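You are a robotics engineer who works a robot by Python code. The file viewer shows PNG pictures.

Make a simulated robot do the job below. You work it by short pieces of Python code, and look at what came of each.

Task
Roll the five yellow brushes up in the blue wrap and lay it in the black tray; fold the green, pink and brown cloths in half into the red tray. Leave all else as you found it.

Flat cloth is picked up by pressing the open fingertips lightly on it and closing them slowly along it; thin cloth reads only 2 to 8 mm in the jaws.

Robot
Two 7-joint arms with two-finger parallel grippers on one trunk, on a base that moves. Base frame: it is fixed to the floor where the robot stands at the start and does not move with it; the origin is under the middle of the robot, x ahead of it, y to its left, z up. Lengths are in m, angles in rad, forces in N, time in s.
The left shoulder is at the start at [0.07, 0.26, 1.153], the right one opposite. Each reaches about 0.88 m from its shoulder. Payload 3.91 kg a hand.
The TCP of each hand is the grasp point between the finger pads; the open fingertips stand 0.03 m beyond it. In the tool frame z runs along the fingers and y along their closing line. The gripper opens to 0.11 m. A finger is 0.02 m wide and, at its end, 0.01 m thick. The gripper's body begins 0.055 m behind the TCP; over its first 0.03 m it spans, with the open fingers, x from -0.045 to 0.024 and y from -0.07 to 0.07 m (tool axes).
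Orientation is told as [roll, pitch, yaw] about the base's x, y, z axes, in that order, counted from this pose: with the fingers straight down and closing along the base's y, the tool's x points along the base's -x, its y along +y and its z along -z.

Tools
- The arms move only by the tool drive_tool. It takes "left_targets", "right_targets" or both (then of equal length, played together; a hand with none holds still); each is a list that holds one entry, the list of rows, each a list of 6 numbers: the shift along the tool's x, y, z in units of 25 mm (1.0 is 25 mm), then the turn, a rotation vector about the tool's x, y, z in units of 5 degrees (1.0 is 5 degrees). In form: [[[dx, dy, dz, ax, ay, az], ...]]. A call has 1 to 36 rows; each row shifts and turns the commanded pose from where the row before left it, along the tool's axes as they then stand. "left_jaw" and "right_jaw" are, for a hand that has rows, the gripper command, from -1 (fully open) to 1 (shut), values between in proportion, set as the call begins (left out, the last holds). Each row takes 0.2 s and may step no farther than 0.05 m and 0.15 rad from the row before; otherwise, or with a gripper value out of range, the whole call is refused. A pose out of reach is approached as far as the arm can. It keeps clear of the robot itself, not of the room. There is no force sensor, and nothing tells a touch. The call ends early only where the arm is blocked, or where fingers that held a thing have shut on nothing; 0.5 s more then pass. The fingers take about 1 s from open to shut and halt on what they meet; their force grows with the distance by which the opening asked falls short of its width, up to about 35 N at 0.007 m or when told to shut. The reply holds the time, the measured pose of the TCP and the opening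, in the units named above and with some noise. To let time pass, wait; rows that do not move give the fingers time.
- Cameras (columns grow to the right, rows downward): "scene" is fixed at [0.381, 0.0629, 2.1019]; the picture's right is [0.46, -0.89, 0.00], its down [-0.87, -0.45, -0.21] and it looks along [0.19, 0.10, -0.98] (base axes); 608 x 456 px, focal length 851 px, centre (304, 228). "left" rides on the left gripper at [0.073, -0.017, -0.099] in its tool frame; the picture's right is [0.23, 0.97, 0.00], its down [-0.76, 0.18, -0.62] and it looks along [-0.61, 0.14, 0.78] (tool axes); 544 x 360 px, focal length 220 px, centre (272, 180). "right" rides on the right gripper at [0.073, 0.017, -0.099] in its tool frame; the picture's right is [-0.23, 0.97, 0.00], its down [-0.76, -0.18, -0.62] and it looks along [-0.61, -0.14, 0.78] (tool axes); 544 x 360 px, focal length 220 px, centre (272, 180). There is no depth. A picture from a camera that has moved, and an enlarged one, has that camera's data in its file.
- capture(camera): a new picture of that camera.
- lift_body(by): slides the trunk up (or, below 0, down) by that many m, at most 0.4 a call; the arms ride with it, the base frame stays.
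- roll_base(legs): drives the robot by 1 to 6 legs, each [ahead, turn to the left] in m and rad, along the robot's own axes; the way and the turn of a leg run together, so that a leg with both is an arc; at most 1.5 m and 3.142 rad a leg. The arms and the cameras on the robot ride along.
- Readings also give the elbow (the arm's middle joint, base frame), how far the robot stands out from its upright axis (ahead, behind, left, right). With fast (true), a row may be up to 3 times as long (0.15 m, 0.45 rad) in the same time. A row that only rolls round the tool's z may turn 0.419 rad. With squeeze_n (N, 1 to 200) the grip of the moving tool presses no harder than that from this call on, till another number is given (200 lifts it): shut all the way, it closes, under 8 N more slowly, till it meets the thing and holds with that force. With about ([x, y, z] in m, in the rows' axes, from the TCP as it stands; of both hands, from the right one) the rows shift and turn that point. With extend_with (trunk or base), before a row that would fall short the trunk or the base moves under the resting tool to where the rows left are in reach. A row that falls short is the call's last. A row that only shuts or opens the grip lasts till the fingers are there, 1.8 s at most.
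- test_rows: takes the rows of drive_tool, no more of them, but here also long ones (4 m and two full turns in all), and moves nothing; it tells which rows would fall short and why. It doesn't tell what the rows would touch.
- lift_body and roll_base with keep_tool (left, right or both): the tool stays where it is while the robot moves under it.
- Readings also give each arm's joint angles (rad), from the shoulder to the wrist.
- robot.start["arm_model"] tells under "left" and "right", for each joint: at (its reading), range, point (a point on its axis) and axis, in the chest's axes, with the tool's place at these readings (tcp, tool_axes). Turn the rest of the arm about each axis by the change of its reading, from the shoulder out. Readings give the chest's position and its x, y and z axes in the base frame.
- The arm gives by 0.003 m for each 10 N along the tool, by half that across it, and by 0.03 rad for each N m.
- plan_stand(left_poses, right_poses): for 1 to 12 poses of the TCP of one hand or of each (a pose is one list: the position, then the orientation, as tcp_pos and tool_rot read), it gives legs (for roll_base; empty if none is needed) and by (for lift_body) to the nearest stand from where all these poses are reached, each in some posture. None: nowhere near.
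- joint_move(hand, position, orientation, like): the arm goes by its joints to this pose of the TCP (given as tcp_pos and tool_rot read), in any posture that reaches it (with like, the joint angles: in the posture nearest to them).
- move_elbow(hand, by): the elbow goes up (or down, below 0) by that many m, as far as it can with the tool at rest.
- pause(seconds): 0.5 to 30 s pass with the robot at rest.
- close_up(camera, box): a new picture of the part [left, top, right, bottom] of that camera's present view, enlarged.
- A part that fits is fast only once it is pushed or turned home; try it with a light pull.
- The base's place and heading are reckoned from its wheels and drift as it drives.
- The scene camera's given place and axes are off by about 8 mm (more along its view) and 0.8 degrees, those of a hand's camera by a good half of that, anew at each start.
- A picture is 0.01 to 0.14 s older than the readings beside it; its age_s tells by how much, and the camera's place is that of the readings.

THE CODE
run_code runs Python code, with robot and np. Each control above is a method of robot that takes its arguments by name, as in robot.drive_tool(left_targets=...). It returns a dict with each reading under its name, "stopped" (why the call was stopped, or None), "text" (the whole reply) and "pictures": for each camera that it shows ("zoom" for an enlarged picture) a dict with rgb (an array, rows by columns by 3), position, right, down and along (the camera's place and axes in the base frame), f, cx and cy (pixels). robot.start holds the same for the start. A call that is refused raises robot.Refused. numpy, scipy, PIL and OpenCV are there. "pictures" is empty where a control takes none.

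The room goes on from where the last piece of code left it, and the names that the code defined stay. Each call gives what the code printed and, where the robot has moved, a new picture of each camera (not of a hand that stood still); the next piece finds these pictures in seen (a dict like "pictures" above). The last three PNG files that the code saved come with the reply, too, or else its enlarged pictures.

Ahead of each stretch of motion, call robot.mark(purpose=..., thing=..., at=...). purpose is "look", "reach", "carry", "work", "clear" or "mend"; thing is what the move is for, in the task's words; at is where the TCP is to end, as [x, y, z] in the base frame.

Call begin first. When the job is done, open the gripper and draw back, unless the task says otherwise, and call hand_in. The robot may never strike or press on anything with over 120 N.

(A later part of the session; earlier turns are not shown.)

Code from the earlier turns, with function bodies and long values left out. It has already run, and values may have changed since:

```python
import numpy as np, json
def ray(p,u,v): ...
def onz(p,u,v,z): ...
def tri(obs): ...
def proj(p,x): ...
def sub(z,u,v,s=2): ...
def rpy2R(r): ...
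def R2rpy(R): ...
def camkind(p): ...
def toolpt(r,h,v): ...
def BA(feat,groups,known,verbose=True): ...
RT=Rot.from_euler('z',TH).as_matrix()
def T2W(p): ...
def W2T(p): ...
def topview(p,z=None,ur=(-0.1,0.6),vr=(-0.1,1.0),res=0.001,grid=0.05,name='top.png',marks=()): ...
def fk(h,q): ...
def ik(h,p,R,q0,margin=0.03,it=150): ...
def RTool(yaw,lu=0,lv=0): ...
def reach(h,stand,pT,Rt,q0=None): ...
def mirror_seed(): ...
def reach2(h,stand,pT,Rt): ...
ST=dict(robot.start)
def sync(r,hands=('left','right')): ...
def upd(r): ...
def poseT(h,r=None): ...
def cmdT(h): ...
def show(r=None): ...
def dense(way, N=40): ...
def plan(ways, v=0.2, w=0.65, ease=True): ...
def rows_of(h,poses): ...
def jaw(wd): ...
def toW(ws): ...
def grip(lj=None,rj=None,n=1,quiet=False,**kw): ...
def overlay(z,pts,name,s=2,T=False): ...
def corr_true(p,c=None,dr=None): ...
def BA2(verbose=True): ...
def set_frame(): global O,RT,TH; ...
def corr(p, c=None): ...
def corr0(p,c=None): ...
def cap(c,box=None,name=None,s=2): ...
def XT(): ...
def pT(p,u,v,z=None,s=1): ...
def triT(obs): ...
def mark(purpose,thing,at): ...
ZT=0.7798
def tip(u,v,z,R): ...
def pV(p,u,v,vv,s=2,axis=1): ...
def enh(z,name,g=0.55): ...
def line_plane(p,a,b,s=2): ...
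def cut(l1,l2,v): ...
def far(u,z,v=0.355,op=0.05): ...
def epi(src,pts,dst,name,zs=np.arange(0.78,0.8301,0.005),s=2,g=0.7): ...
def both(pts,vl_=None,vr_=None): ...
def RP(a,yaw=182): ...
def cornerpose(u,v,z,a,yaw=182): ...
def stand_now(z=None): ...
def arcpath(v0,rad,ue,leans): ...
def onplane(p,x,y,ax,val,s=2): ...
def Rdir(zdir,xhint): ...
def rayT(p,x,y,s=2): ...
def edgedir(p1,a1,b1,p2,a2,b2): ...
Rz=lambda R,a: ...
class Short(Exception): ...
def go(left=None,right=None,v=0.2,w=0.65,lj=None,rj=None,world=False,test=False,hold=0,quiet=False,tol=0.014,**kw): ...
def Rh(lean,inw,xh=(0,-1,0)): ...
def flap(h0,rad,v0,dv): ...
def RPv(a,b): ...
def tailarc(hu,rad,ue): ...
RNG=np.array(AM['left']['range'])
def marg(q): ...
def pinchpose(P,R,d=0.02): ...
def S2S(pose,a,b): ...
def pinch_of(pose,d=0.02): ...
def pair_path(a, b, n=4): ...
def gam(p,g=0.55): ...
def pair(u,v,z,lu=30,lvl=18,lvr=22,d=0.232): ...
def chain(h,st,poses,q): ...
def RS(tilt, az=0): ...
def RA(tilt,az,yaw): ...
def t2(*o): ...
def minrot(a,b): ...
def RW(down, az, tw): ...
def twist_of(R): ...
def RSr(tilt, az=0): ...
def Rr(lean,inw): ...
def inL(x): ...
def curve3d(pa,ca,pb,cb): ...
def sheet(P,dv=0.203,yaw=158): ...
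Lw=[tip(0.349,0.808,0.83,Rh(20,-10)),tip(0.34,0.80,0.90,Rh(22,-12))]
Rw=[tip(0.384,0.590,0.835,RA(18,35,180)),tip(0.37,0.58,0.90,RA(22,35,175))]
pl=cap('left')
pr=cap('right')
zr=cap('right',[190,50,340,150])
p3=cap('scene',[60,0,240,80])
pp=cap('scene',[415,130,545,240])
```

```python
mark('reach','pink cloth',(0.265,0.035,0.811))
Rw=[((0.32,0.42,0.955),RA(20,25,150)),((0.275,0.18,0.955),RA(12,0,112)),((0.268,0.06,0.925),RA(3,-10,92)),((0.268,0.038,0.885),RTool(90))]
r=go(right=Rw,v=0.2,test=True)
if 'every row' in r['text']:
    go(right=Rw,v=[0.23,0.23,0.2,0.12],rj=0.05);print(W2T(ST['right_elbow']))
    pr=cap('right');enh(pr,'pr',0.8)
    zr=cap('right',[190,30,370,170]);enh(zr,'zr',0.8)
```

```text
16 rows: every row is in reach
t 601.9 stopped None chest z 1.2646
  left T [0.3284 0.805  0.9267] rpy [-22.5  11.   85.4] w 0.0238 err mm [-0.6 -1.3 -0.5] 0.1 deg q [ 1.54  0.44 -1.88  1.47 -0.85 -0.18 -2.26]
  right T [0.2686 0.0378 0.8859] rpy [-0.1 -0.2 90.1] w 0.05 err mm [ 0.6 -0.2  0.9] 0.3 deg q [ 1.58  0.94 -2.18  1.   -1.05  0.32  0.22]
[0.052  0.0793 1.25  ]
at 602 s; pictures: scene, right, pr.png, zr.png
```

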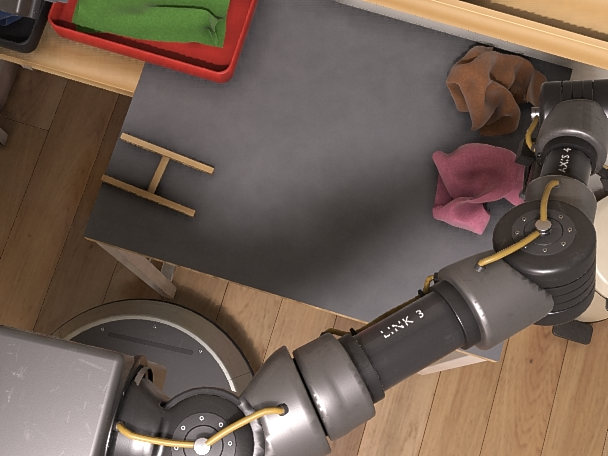

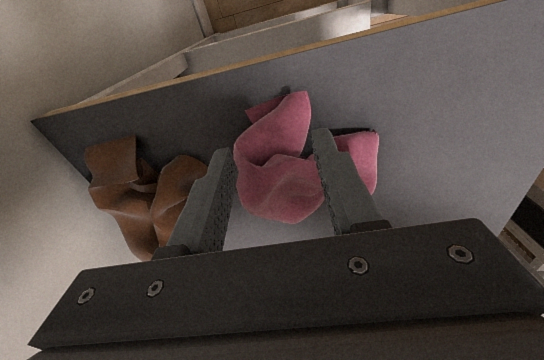

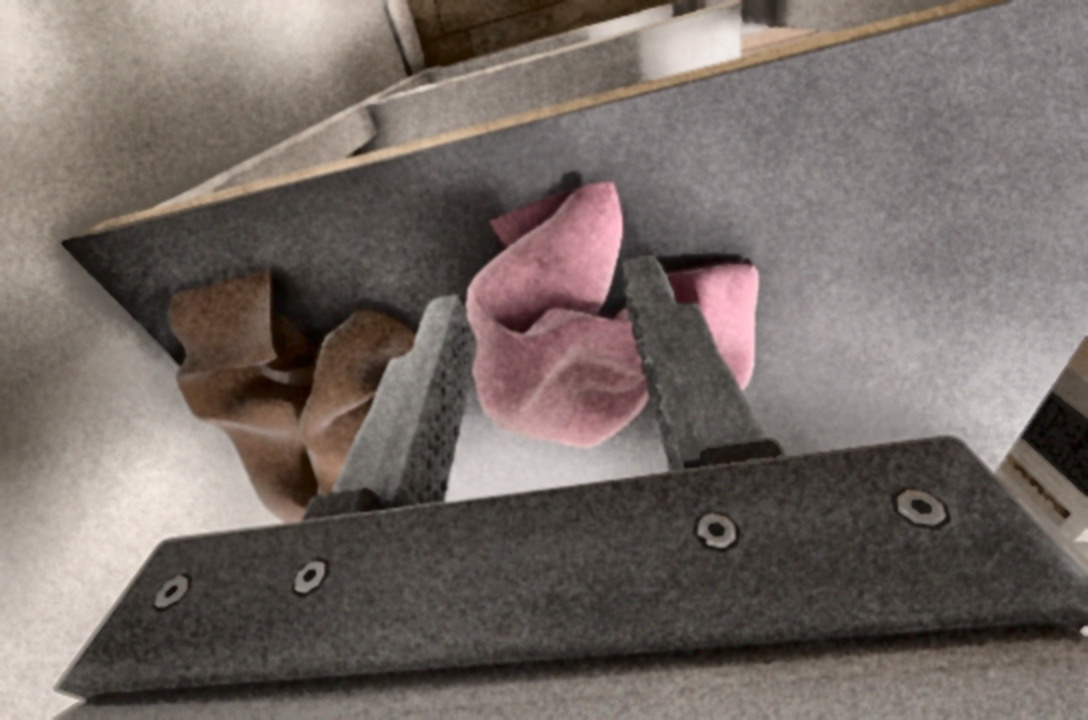

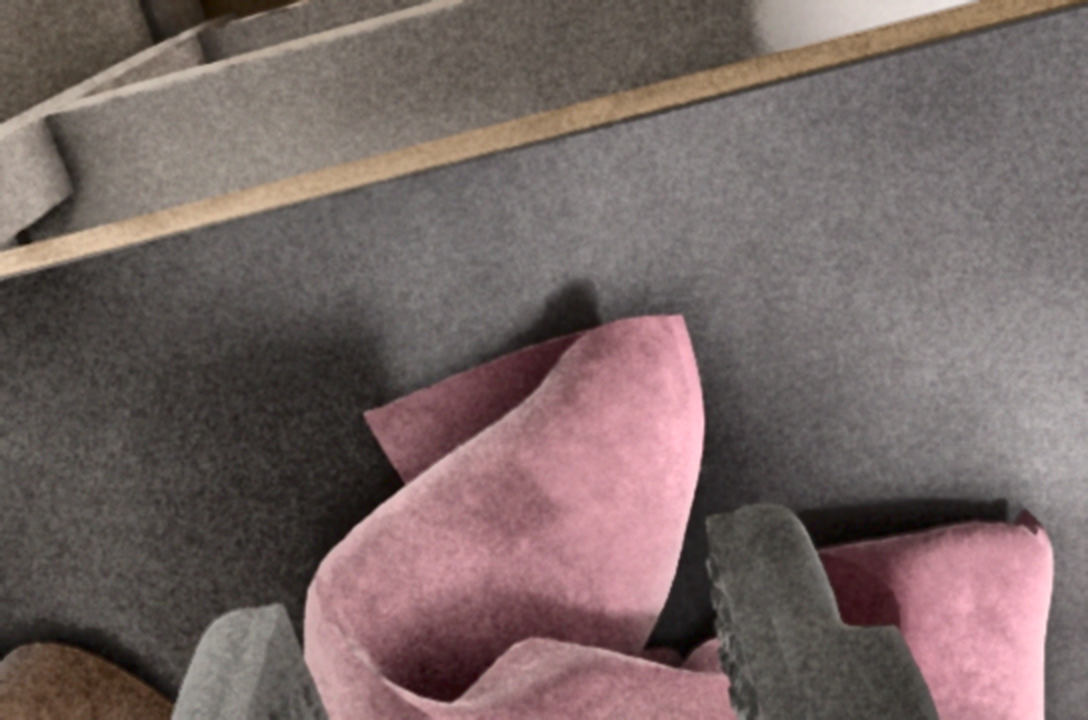

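```python
print('tip',t2((zr,683,316),(pp,984,640)),'corner',pT(zr,364,412,0.782,2))
Rg=RTool(90)
go(right=[((0.264,0.033,0.845),Rg),((0.264,0.033,0.8102),Rg)],v=[0.1,0.05],rj=0.054)
pr=cap('right');enh(pr,'pr0',0.8)
grip(rj=0,n=12,squeeze_n=7.5)
grip(rj=0,n=2,squeeze_n=15)
pr=cap('right');enh(pr,'pr',0.8)
```

```text
tip (array([0.2391, 0.0222, 0.803 ]), array([0.0002, 0.0002])) corner [0.2942 0.0331 0.782 ]
t 603.8 stopped None chest z 1.2647
  left T [0.3281 0.805  0.9269] rpy [-22.6  11.   85.3] w 0.0238 err mm [-0.9 -1.2 -0.3] 0.2 deg q [ 1.54  0.44 -1.88  1.47 -0.85 -0.18 -2.26]
  right T [0.2643 0.033  0.8115] rpy [-0.2 -0.2 90.1] w 0.054 err mm [ 0.3 -0.   1.3] 0.3 deg q [ 1.38  0.86 -2.16  0.83 -0.9   0.36  0.21]
t 610.0 stopped None chest z 1.2646
  left T [0.3281 0.8052 0.9269] rpy [-22.6  11.   85.3] w 0.0238 err mm [-0.9 -1.  -0.3] 0.2 deg q [ 1.54  0.44 -1.88  1.47 -0.85 -0.18 -2.26]
  right T [0.2642 0.0324 0.8126] rpy [-0.1 -0.2 90.1] w 0.0028 err mm [ 0.2 -0.6  2.4] 0.3 deg q [ 1.38  0.86 -2.16  0.83 -0.91  0.37  0.21]
t 610.4 stopped None chest z 1.2646
  left T [0.3281 0.8052 0.9269] rpy [-22.6  11.   85.3] w 0.0238 err mm [-0.9 -1.  -0.3] 0.2 deg q [ 1.54  0.44 -1.88  1.47 -0.85 -0.18 -2.26]
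  right T [0.2642 0.0324 0.8126] rpy [-0.1 -0.2 90.1] w 0.0028 err mm [ 0.2 -0.6  2.4] 0.3 deg q [ 1.38  0.86 -2.16  0.83 -0.91  0.37  0.21]
at 610 s; pictures: scene, right, pr0.png, pr.png
```

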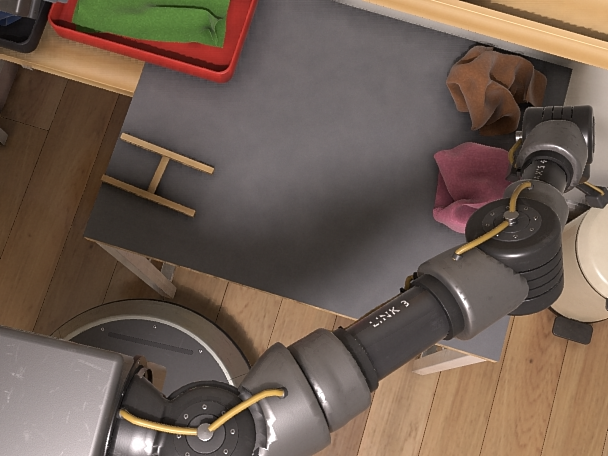

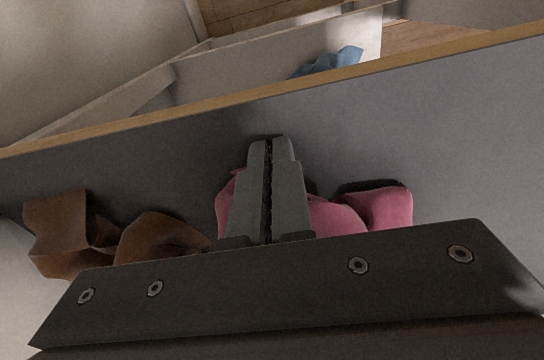

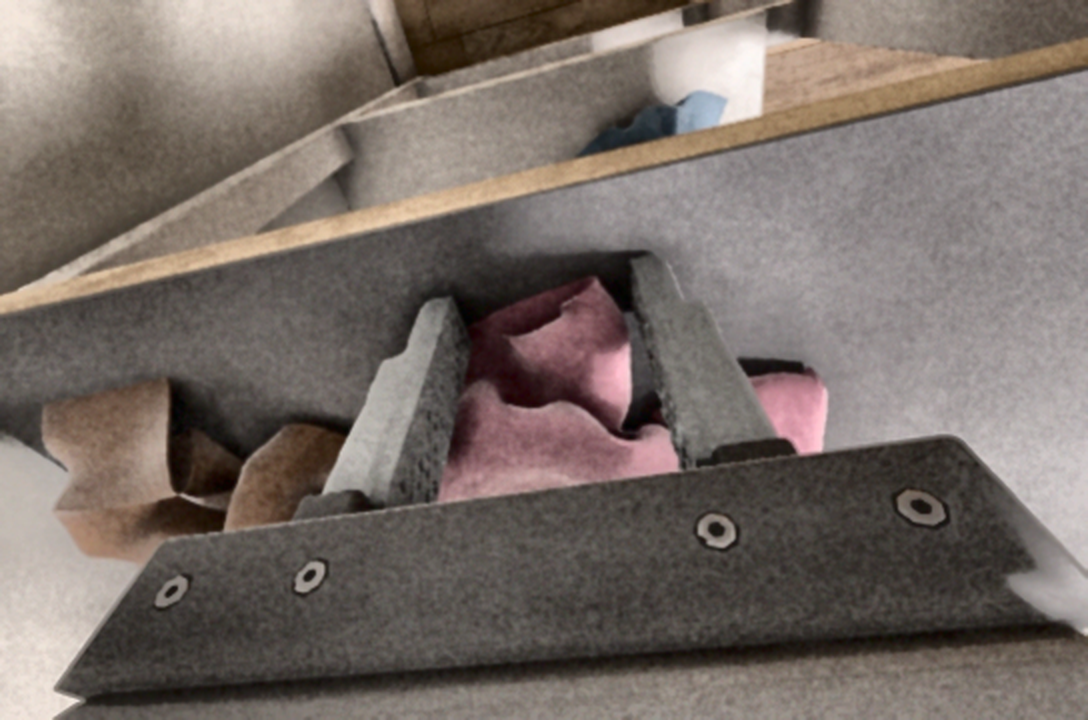

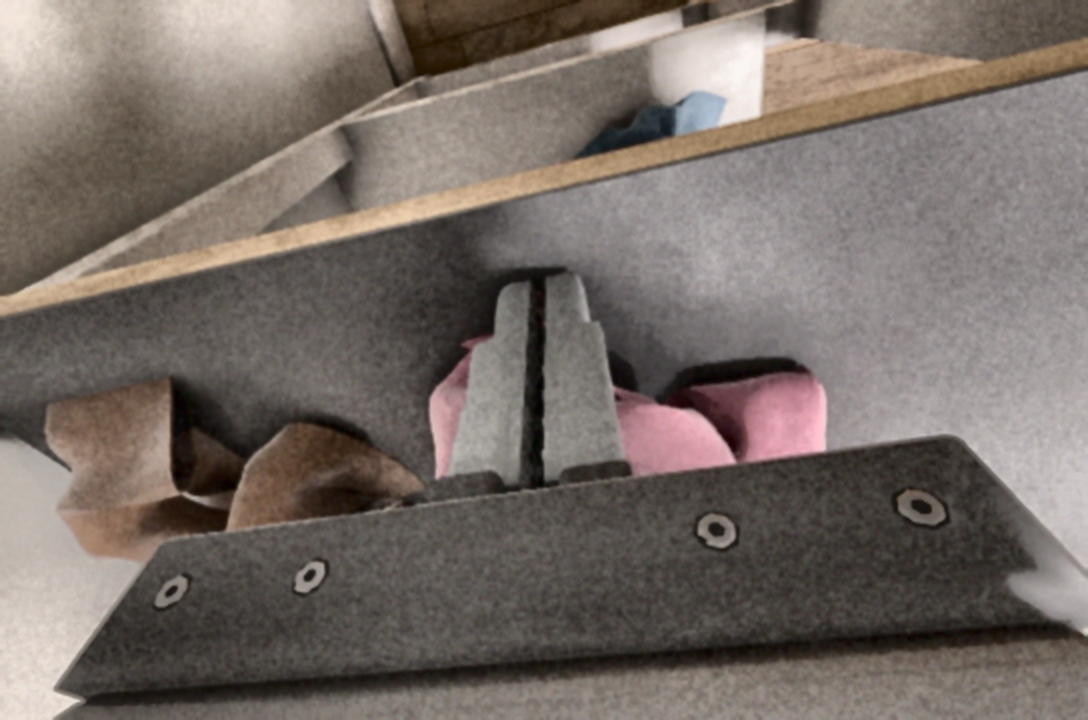

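```python
show()
```

```text
t 610.4 stopped None chest z 1.2646
  left T [0.3281 0.8052 0.9269] rpy [-22.6  11.   85.3] w 0.0238 err mm [-0.9 -1.  -0.3] 0.2 deg q [ 1.54  0.44 -1.88  1.47 -0.85 -0.18 -2.26]
  right T [0.2642 0.0324 0.8126] rpy [-0.1 -0.2 90.1] w 0.0028 err mm [ 0.2 -0.6  2.4] 0.3 deg q [ 1.38  0.86 -2.16  0.83 -0.91  0.37  0.21]
at 610 s; pictures: none, as the robot has not moved
```

```python
s=cap('scene');enh(s,'s0',0.7)
topview(s,ur=(-0.05,0.55),vr=(-0.1,0.9),name='top.png')
r=cap('right');enh(r,'r0',0.6)
```

```text
at 610 s; pictures: s0.png, top.png, r0.png
```

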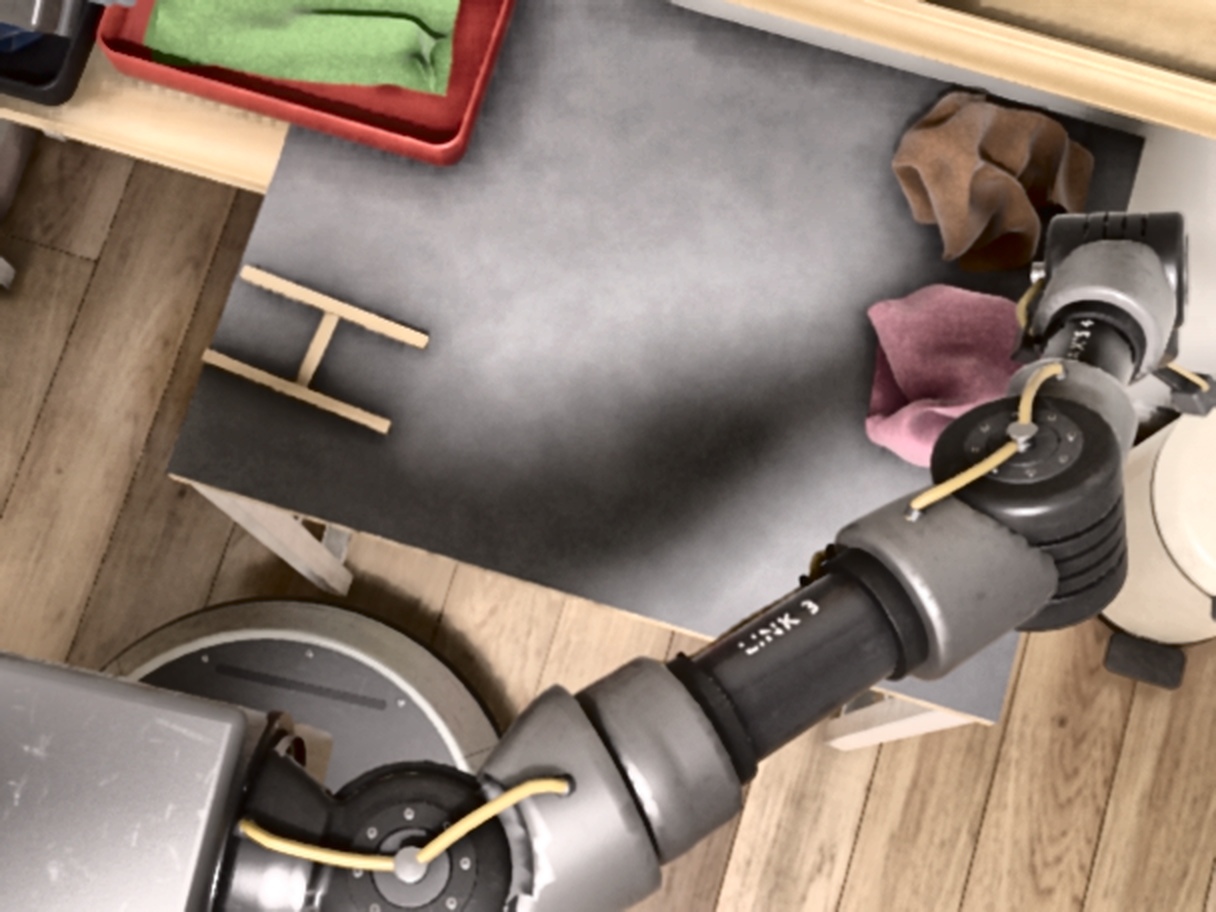

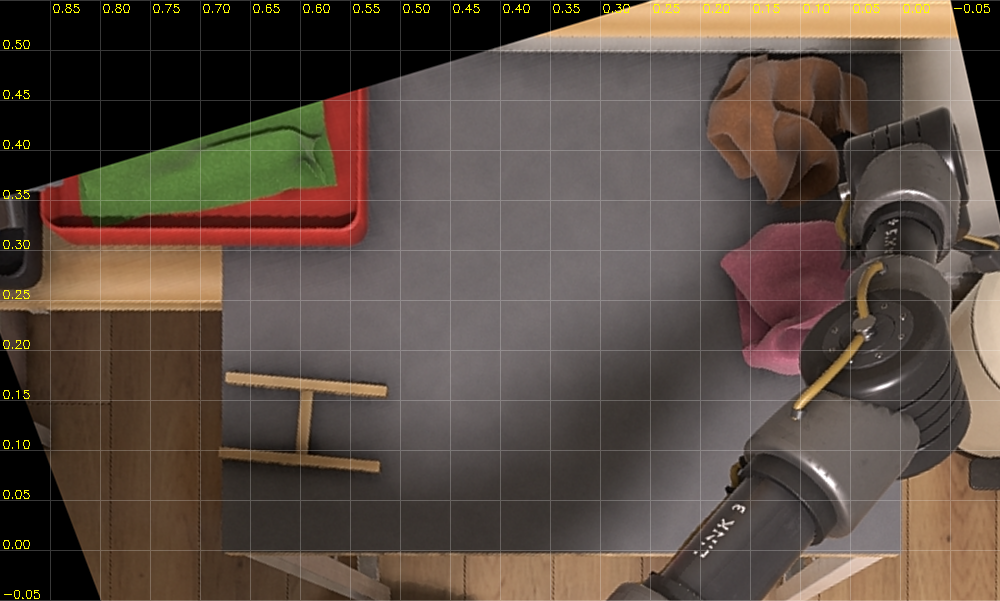

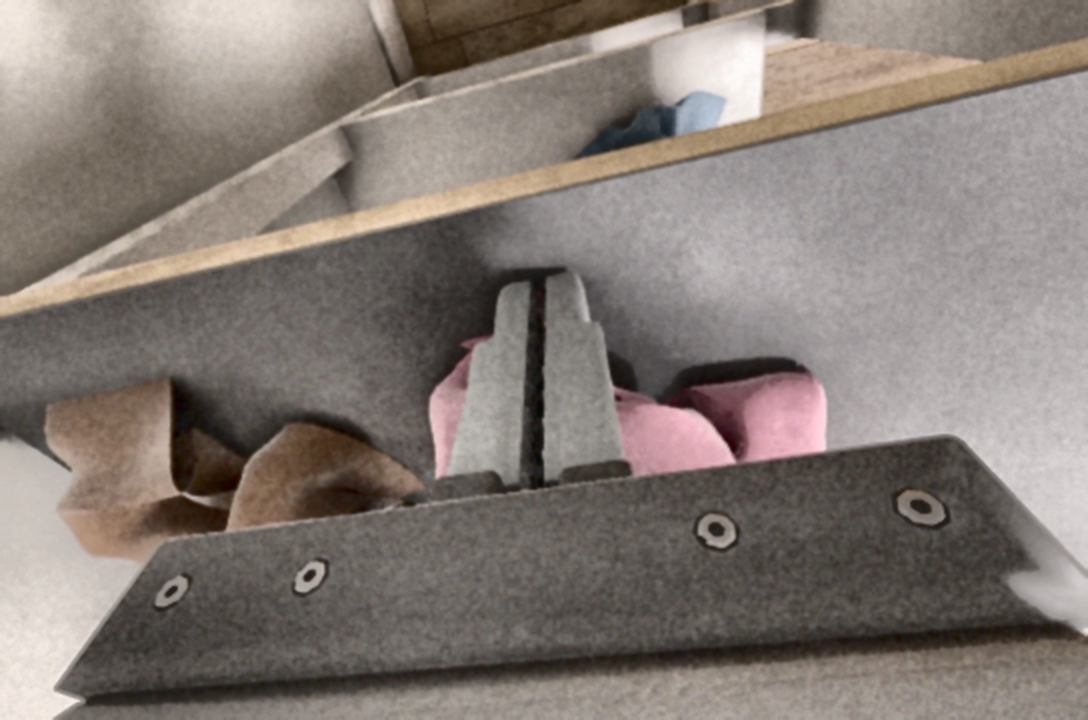

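```python
Rw=[tip(0.262,0.045,0.825,Rh(5,5)),tip(0.25,0.085,0.92,Rh(18,18)),tip(0.225,0.125,1.03,Rh(25,28)),tip(0.19,0.23,1.11,Rh(18,22)),tip(0.16,0.38,1.125,RA(10,55,90))]
Lw=[tip(0.335,0.79,0.91,Rh(21,-18)),tip(0.31,0.755,0.93,Rh(18,-32)),tip(0.26,0.70,0.945,Rh(12,-50)),tip(0.21,0.63,0.945,RS(22,3)),tip(0.17,0.57,0.935,RS(10,0))]
r=go(left=Lw,right=Rw,v=0.2,test=True)
```

```text
16 rows: every row is in reach
at 610 s; pictures: scene
```

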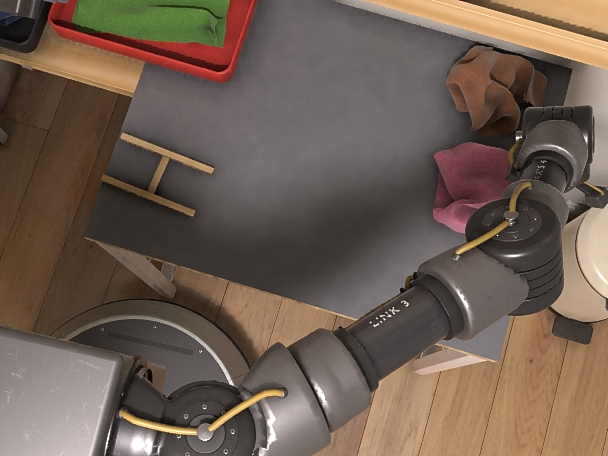

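```python
mark('carry','pink cloth',Rw[-1][0])
r=go(left=Lw,right=Rw,v=0.16,lj=0.032)
robot.pause(seconds=2.0)
s=cap('scene');enh(s,'s0',0.7)
l=cap('left');enh(l,'l0',0.6)
r_=cap('right');enh(r_,'r0',0.6)
```

```text
t 614.7 stopped None chest z 1.2649
  left T [0.1689 0.5979 0.9408] rpy [-1.4 80.  88.5] w 0.0318 err mm [-1.1 -1.7  0.6] 0.3 deg q [ 0.97  0.49 -1.53  1.62 -0.24  0.39 -2.26]
  right T [0.1574 0.3752 1.1556] rpy [-5.9 -8.2 90.5] w 0.0028 err mm [ 0.4 -0.6  1.1] 0.2 deg q [ 2.25  0.8  -1.94  2.22 -1.23  0.36  1.52]
at 617 s; pictures: scene, right, left, s0.png, l0.png, r0.png
```

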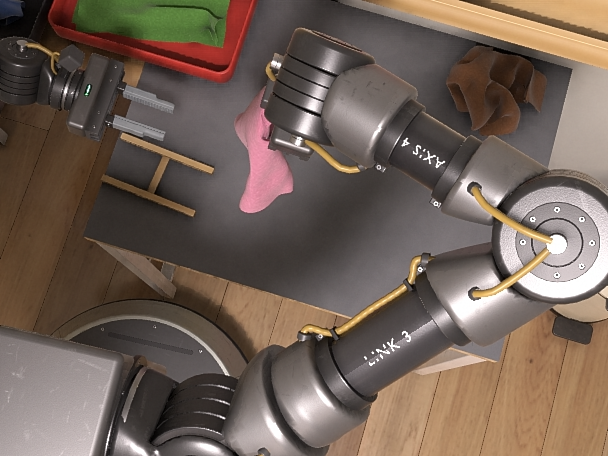

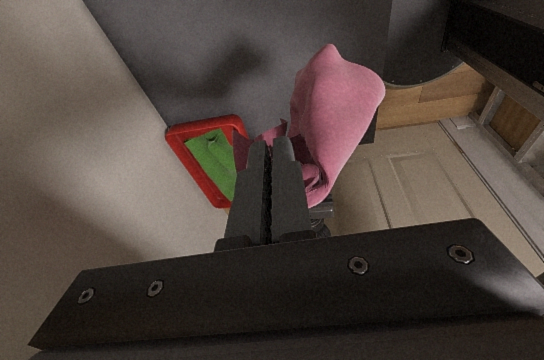

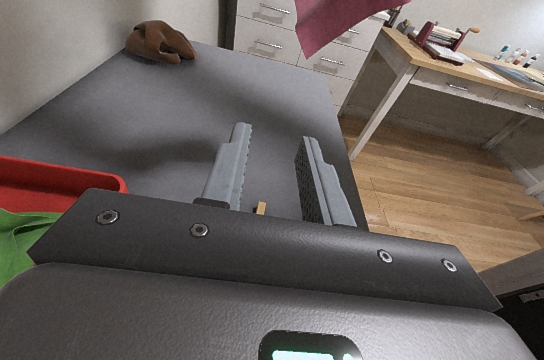

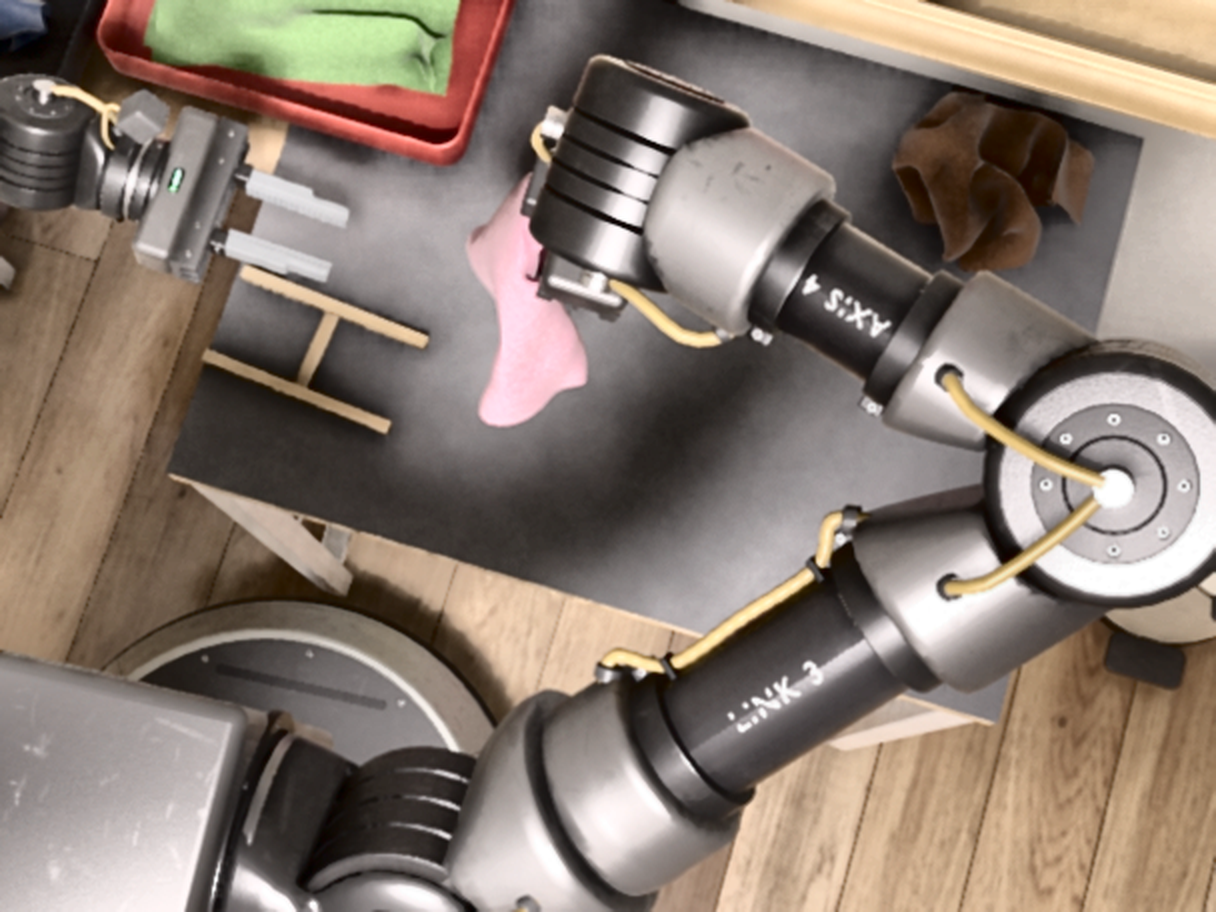

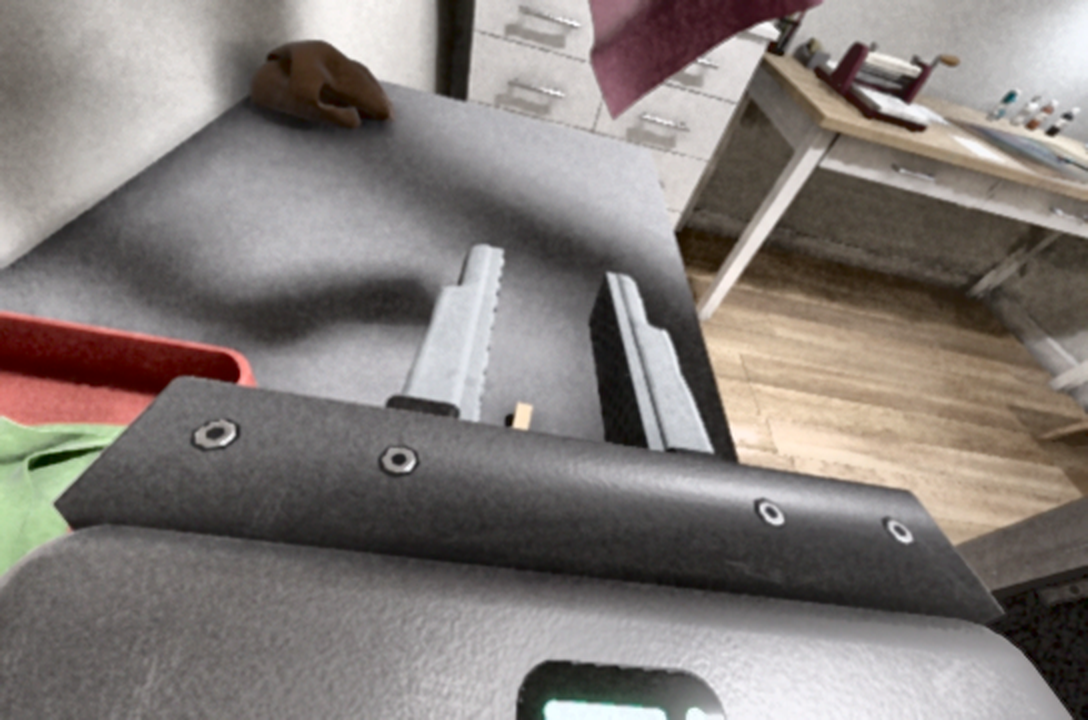

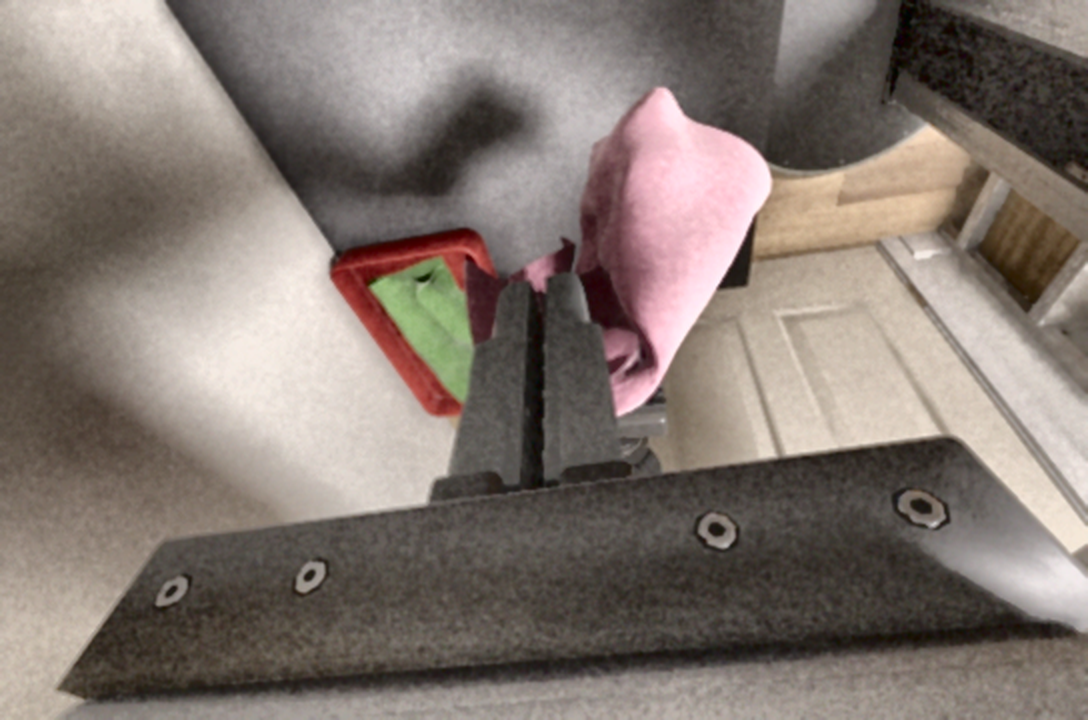

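```python
z=cap('scene',[200,70,330,230]);enh(z,'z0',0.9)
zl=cap('left',[250,0,450,130]);enh(zl,'z1',0.6)
zr=cap('right',[210,30,410,220]);enh(zr,'z2',0.8)
```

```text
at 617 s; pictures: z0.png, z1.png, z2.png
```

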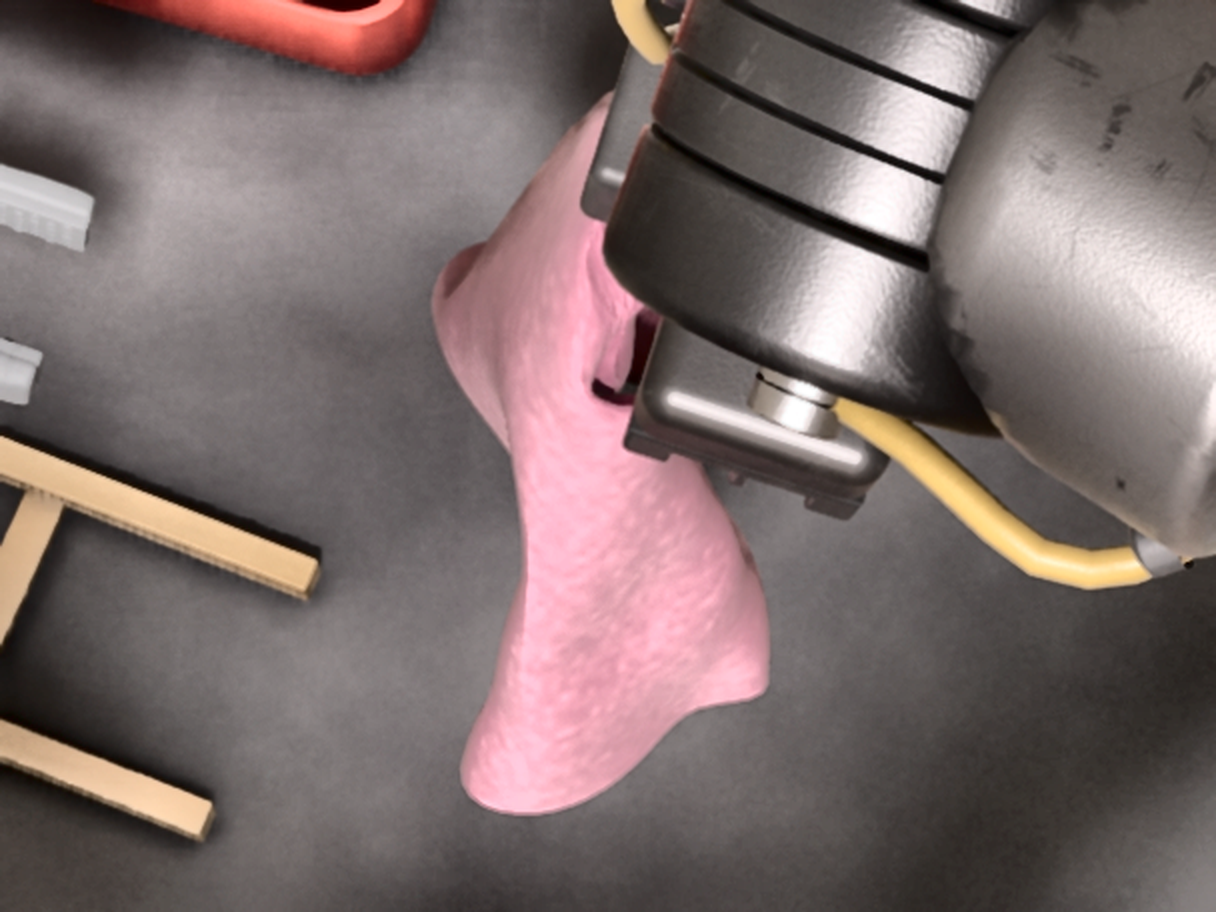

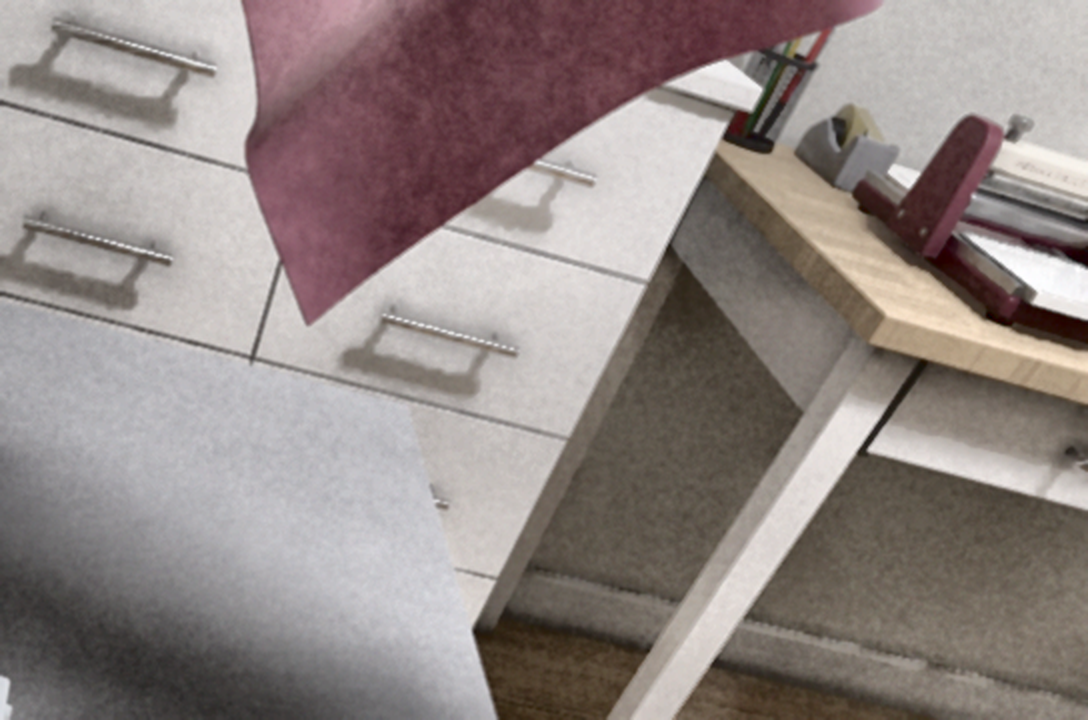

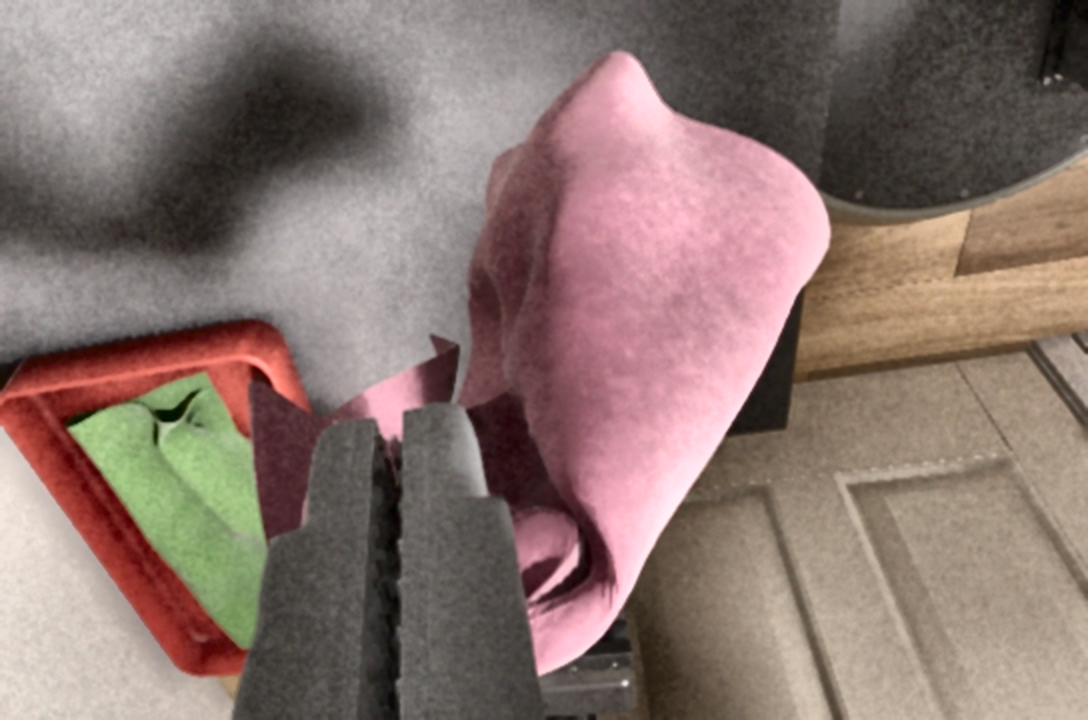

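```python
for nm,o in dict(a=[(zl,308,325),(zr,432,337)],b=[(zl,308,325),(zr,252,382)],c=[(zl,308,325),(zr,497,157)],d=[(zl,308,325),(zr,622,52)],
   e=[(z,765,688),(zr,622,52)],f=[(z,480,795),(zr,828,235)],g=[(zl,248,150),(zr,458,347)],h=[(zl,882,3),(zr,497,157)],i=[(zl,882,3),(z,480,800)],j=[(zl,882,3),(z,765,688)]).items():
    print(nm,t2(*o))
```

```text
a (array([0.1642, 0.4633, 0.957 ]), array([0.0171, 0.0171]))
b (array([0.1966, 0.4623, 0.972 ]), array([0.051, 0.051]))
c (array([0.1429, 0.4088, 0.9379]), array([0.0058, 0.0058]))
d (array([0.119 , 0.3842, 0.931 ]), array([0.0134, 0.0134]))
e (array([0.1122, 0.3648, 1.0005]), array([0.0004, 0.0004]))
f (array([0.0641, 0.4174, 1.0134]), array([0.003, 0.003]))
g (array([0.1665, 0.4551, 0.9754]), array([0.003, 0.003]))
h (array([0.1037, 0.402 , 1.0066]), array([0.046, 0.046]))
i (array([0.0637, 0.4202, 1.0123]), array([0.0017, 0.0017]))
j (array([0.0778, 0.3777, 1.0165]), array([0.0332, 0.0332]))
at 617 s; pictures: none, as the robot has not moved
```

```python
Lw=[tip(0.15,0.57,1.03,RS(-8,0))]
r=go(left=Lw,test=True)
if 'every row' in r['text']:
    mark('look','pink cloth',Lw[-1][0])
    go(left=Lw,v=0.18)
    l=cap('left');enh(l,'l0',0.6)
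    zl=cap('left',[170,0,430,200]);enh(zl,'z1',0.6)
```

```text
4 rows: every row is in reach
t 618.3 stopped None chest z 1.2649
  left T [0.1492 0.5992 1.0263] rpy [-178.8   82.2  -88.6] w 0.0318 err mm [-0.8 -0.5  0.5] 0.3 deg q [ 0.89  0.54 -1.42  1.76 -0.06  0.49 -2.19]
  right T [0.1576 0.3755 1.1557] rpy [-5.9 -8.3 90.5] w 0.0028 err mm [ 0.6 -0.2  1.2] 0.2 deg q [ 2.24  0.8  -1.93  2.22 -1.23  0.36  1.52]
at 618 s; pictures: scene, left, l0.png, z1.png
```

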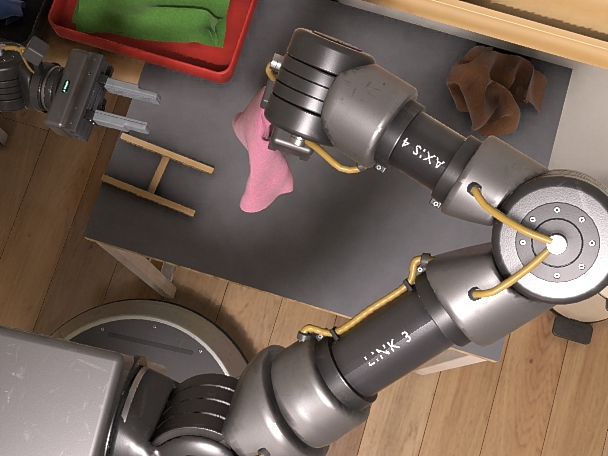

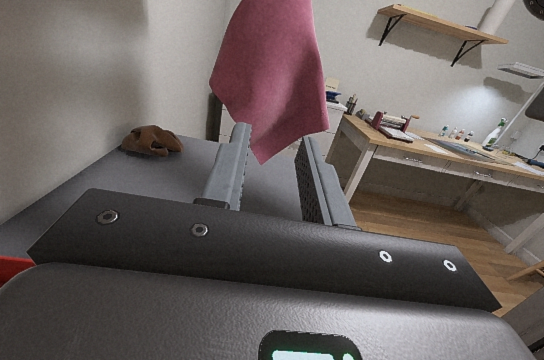

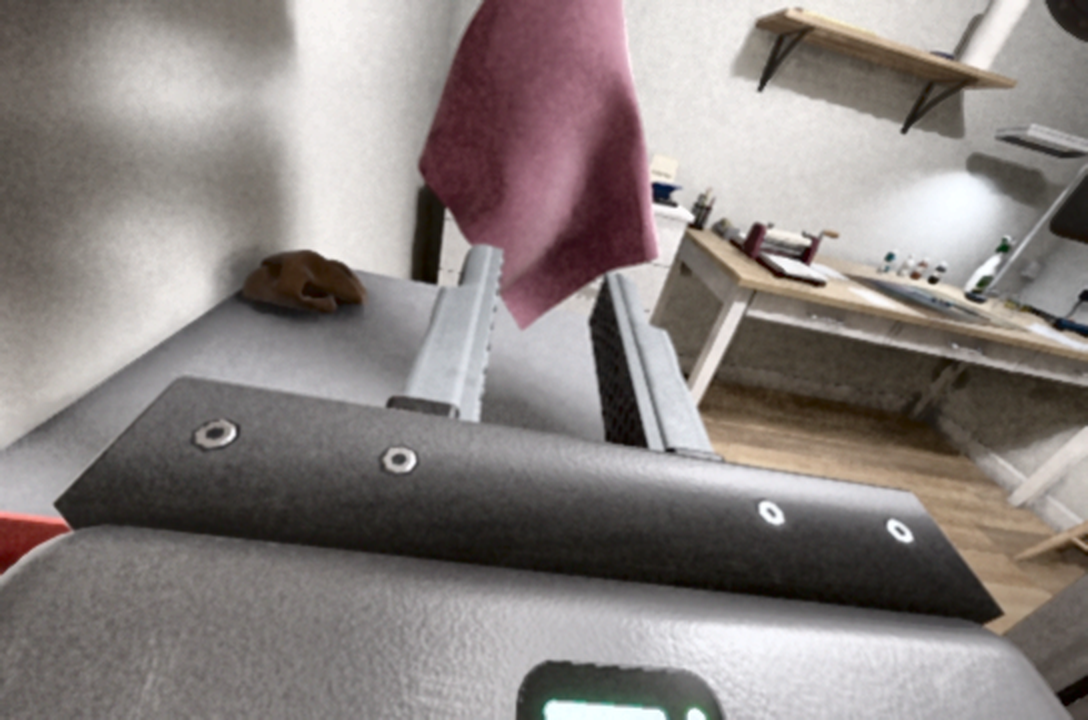

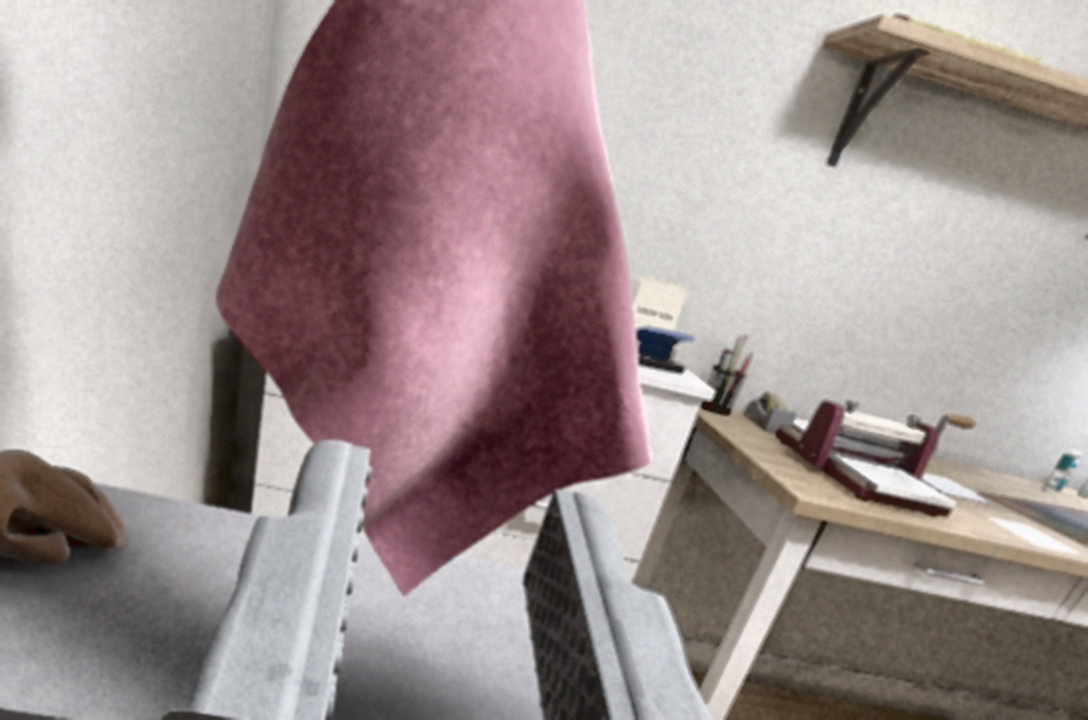

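```python
# rebuild the earlier left view
def fakecam(h,pTcp,R,like):
    Rw_=RT@R;p=T2W(pTcp)
    sg=-1 if h=='left' else 1
    d=dict(like)
    return d
cur_p,cur_R=poseT('left')
print(cur_p,cur_R)
print(l.keys(), l['f'],l['cx'],l['cy'])
print([j['range'] for j in robot.start['arm_model']['left']['joints']] if 'joints' in robot.start['arm_model']['left'] else robot.start['arm_model']['left'].keys())
```

```text
[0.1492 0.5992 1.0263] [[-0.0033 -1.      0.0033]
 [ 0.1353 -0.0037 -0.9908]
 [ 0.9908 -0.0028  0.1354]]
dict_keys(['position', 'right', 'down', 'along', 'f', 'cx', 'cy', 'age_s', 'rgb', 'kind', 'stand']) 220.0 272.0 180.0
dict_keys(['at', 'range', 'point', 'axis', 'slides', 'tcp', 'tool_axes'])
at 618 s; pictures: none, as the robot has not moved
```

```python
def moved(pic,h,pTcp,R):
    p0,R0=poseT(h);A=RT@R@R0.T@RT.T
    d=dict(pic);d['position']=T2W(pTcp)+A@(np.array(pic['position'])-T2W(p0))
    for k in('right','down','along'): d[k]=A@np.array(pic[k])
    return d
l_old=moved(l,'left',np.array([0.1689,0.5979,0.9408]),RS(10,0))
print('corner',t2((l_old,612,117),(l,522,328)))
print('right loop',t2((l_old,820,2),(l,657,259)))
print('kink',t2((l_old,589,55),(l,503,293)))
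print(RNG)
st=stand_now()
q0=np.array(ST['left joint angles']) if 'left joint angles' in ST else None
print([k for k in ST.keys()])
```

```text
corner (array([0.1436, 0.4406, 0.9502]), array([0.0005, 0.0005]))
right loop (array([0.0686, 0.4321, 1.013 ]), array([0.0003, 0.0003]))
kink (array([0.1615, 0.4381, 0.9718]), array([0.0007, 0.0007]))
[[-1.1519  2.9671]
 [-0.4014  2.5656]
 [-2.5656  2.5656]
 [ 0.0349  2.5133]
 [-1.4661  1.4661]
 [-2.0071  2.0071]
 [-3.002   3.002 ]]
['stopped', 'text', 'clock', 'left_tcp_pos', 'left_tool_rot', 'left_gripper_width', 'left_joint angles', 'left_elbow', 'right_tcp_pos', 'right_tool_rot', 'right_gripper_width', 'right_joint angles', 'right_elbow', 'trunk travel left (down, up)', 'robot x, y, heading', 'stands out', 'chest position', 'chest axes', 'pictures', 'arm_model', "right joints allow a turn about the tool's z of", 'stopped in leg 2', "left joints allow a turn about the tool's z of", 'stopped in row 5 (left hand)', 'left hand out of reach, approached as far as the arm can', 'right hand out of reach, approached as far as the arm can', 'stopped in row 10 (right hand)']
at 618 s; pictures: none, as the robot has not moved
```

```python
q0=np.array(ST['left_joint angles'])
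for zt in (1.0,1.1):
  for tl in (-25,-40,-50):
    for az in (0,25,45,65,90):
        p,R=tip(0.15,0.43,zt,RS(tl,az))
        q,e,el=reach('left',st,p,R,q0)
        print(zt,tl,az,'err %.4f'%np.max(np.abs(e)),'marg %.2f'%marg(q),np.round(q,2),'elbow',np.round(el,2))
```

```text
1.0 -25 0 err 0.0002 marg 0.49 [ 0.71  0.09 -1.42  1.28  0.12  0.75 -2.31] elbow [-0.    0.89  0.98]
1.0 -25 25 err 0.0000 marg 0.43 [ 0.52  0.09 -1.4   1.5   0.37  0.36 -2.57] elbow [-0.06  0.89  0.94]
1.0 -25 45 err 0.0000 marg 0.15 [ 0.35 -0.01 -1.4   1.53  0.62  0.22 -2.85] elbow [-0.12  0.84  0.91]
1.0 -25 65 err 0.0002 marg 0.04 [ 0.33 -0.2  -1.57  1.35  1.11  0.15 -2.96] elbow [-0.13  0.77  0.92]
1.0 -25 90 err 0.0405 marg 0.03 [ 0.29 -0.37 -1.61  1.09  1.44  0.16 -2.97] elbow [-0.15  0.71  0.94]
1.0 -40 0 err 0.0002 marg 0.33 [ 0.6  -0.07 -1.32  1.    0.23  1.1  -2.28] elbow [-0.03  0.83  0.96]
1.0 -40 25 err 0.0001 marg 0.35 [ 0.44 -0.05 -1.32  1.21  0.47  0.78 -2.53] elbow [-0.08  0.83  0.93]
1.0 -40 45 err 0.0001 marg 0.25 [ 0.31 -0.14 -1.31  1.22  0.68  0.67 -2.75] elbow [-0.13  0.8   0.91]
1.0 -40 65 err 0.0000 marg 0.09 [ 0.23 -0.31 -1.32  1.04  0.99  0.69 -2.85] elbow [-0.16  0.73  0.92]
1.0 -40 90 err 0.0501 marg 0.03 [ 0.24 -0.37 -1.47  1.01  1.35  0.5  -2.97] elbow [-0.16  0.71  0.93]
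1.0 -50 0 err 0.0002 marg 0.18 [ 0.55 -0.22 -1.2   0.74  0.26  1.37 -2.25] elbow [-0.05  0.77  0.96]
1.0 -50 25 err 0.0001 marg 0.20 [ 0.4  -0.2  -1.21  0.94  0.5   1.1  -2.48] elbow [-0.09  0.78  0.93]
1.0 -50 45 err 0.0001 marg 0.12 [ 0.29 -0.28 -1.18  0.94  0.7   1.02 -2.67] elbow [-0.13  0.75  0.93]
1.0 -50 65 err 0.0099 marg 0.03 [ 0.18 -0.37 -1.06  0.95  0.71  1.04 -2.97] elbow [-0.17  0.71  0.93]
1.0 -50 90 err 0.0631 marg 0.03 [ 0.21 -0.37 -1.33  0.96  1.25  0.76 -2.97] elbow [-0.16  0.71  0.93]
1.1 -25 0 err 0.0000 marg 0.54 [ 0.81  0.14 -1.36  1.56  0.09  0.5  -2.22] elbow [0.02 0.91 1.01]
1.1 -25 25 err 0.0000 marg 0.44 [ 0.62  0.12 -1.37  1.77  0.34  0.07 -2.56] elbow [-0.03  0.9   0.96]
1.1 -25 45 err 0.0002 marg 0.05 [ 0.44 -0.01 -1.38  1.8   0.61 -0.07 -2.95] elbow [-0.08  0.85  0.93]
1.1 -25 65 err 0.0157 marg 0.03 [ 0.69 -0.23 -1.88  1.55  1.44 -0.25 -2.97] elbow [-0.02  0.77  0.98]
1.1 -25 90 err 0.0722 marg 0.03 [ 0.44 -0.37 -1.64  1.22  1.44  0.07 -2.97] elbow [-0.1   0.71  0.96]
1.1 -40 0 err 0.0003 marg 0.42 [ 0.69  0.02 -1.31  1.36  0.22  0.79 -2.23] elbow [-0.01  0.87  0.98]
1.1 -40 25 err 0.0000 marg 0.41 [ 0.54  0.01 -1.34  1.54  0.44  0.46 -2.56] elbow [-0.05  0.86  0.94]
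1.1 -40 45 err 0.0000 marg 0.13 [ 0.41 -0.08 -1.35  1.56  0.64  0.35 -2.87] elbow [-0.09  0.82  0.92]
1.1 -40 65 err 0.0000 marg 0.03 [ 0.46 -0.24 -1.6   1.4   1.18  0.25 -2.97] elbow [-0.09  0.76  0.94]
1.1 -40 90 err 0.0511 marg 0.03 [ 0.42 -0.37 -1.6   1.13  1.44  0.32 -2.97] elbow [-0.1   0.71  0.95]
1.1 -50 0 err 0.0000 marg 0.31 [ 0.61 -0.09 -1.25  1.2   0.29  1.   -2.21] elbow [-0.03  0.82  0.96]
1.1 -50 25 err 0.0002 marg 0.31 [ 0.49 -0.09 -1.29  1.36  0.5   0.73 -2.53] elbow [-0.07  0.82  0.94]
1.1 -50 45 err 0.0001 marg 0.20 [ 0.39 -0.17 -1.3   1.37  0.68  0.64 -2.8 ] elbow [-0.1   0.79  0.93]
1.1 -50 65 err 0.0000 marg 0.09 [ 0.38 -0.31 -1.43  1.21  1.08  0.6  -2.9 ] elbow [-0.11  0.74  0.94]
1.1 -50 90 err 0.0464 marg 0.03 [ 0.42 -0.37 -1.57  1.08  1.44  0.47 -2.97] elbow [-0.1   0.71  0.95]
at 618 s; pictures: none, as the robot has not moved
```

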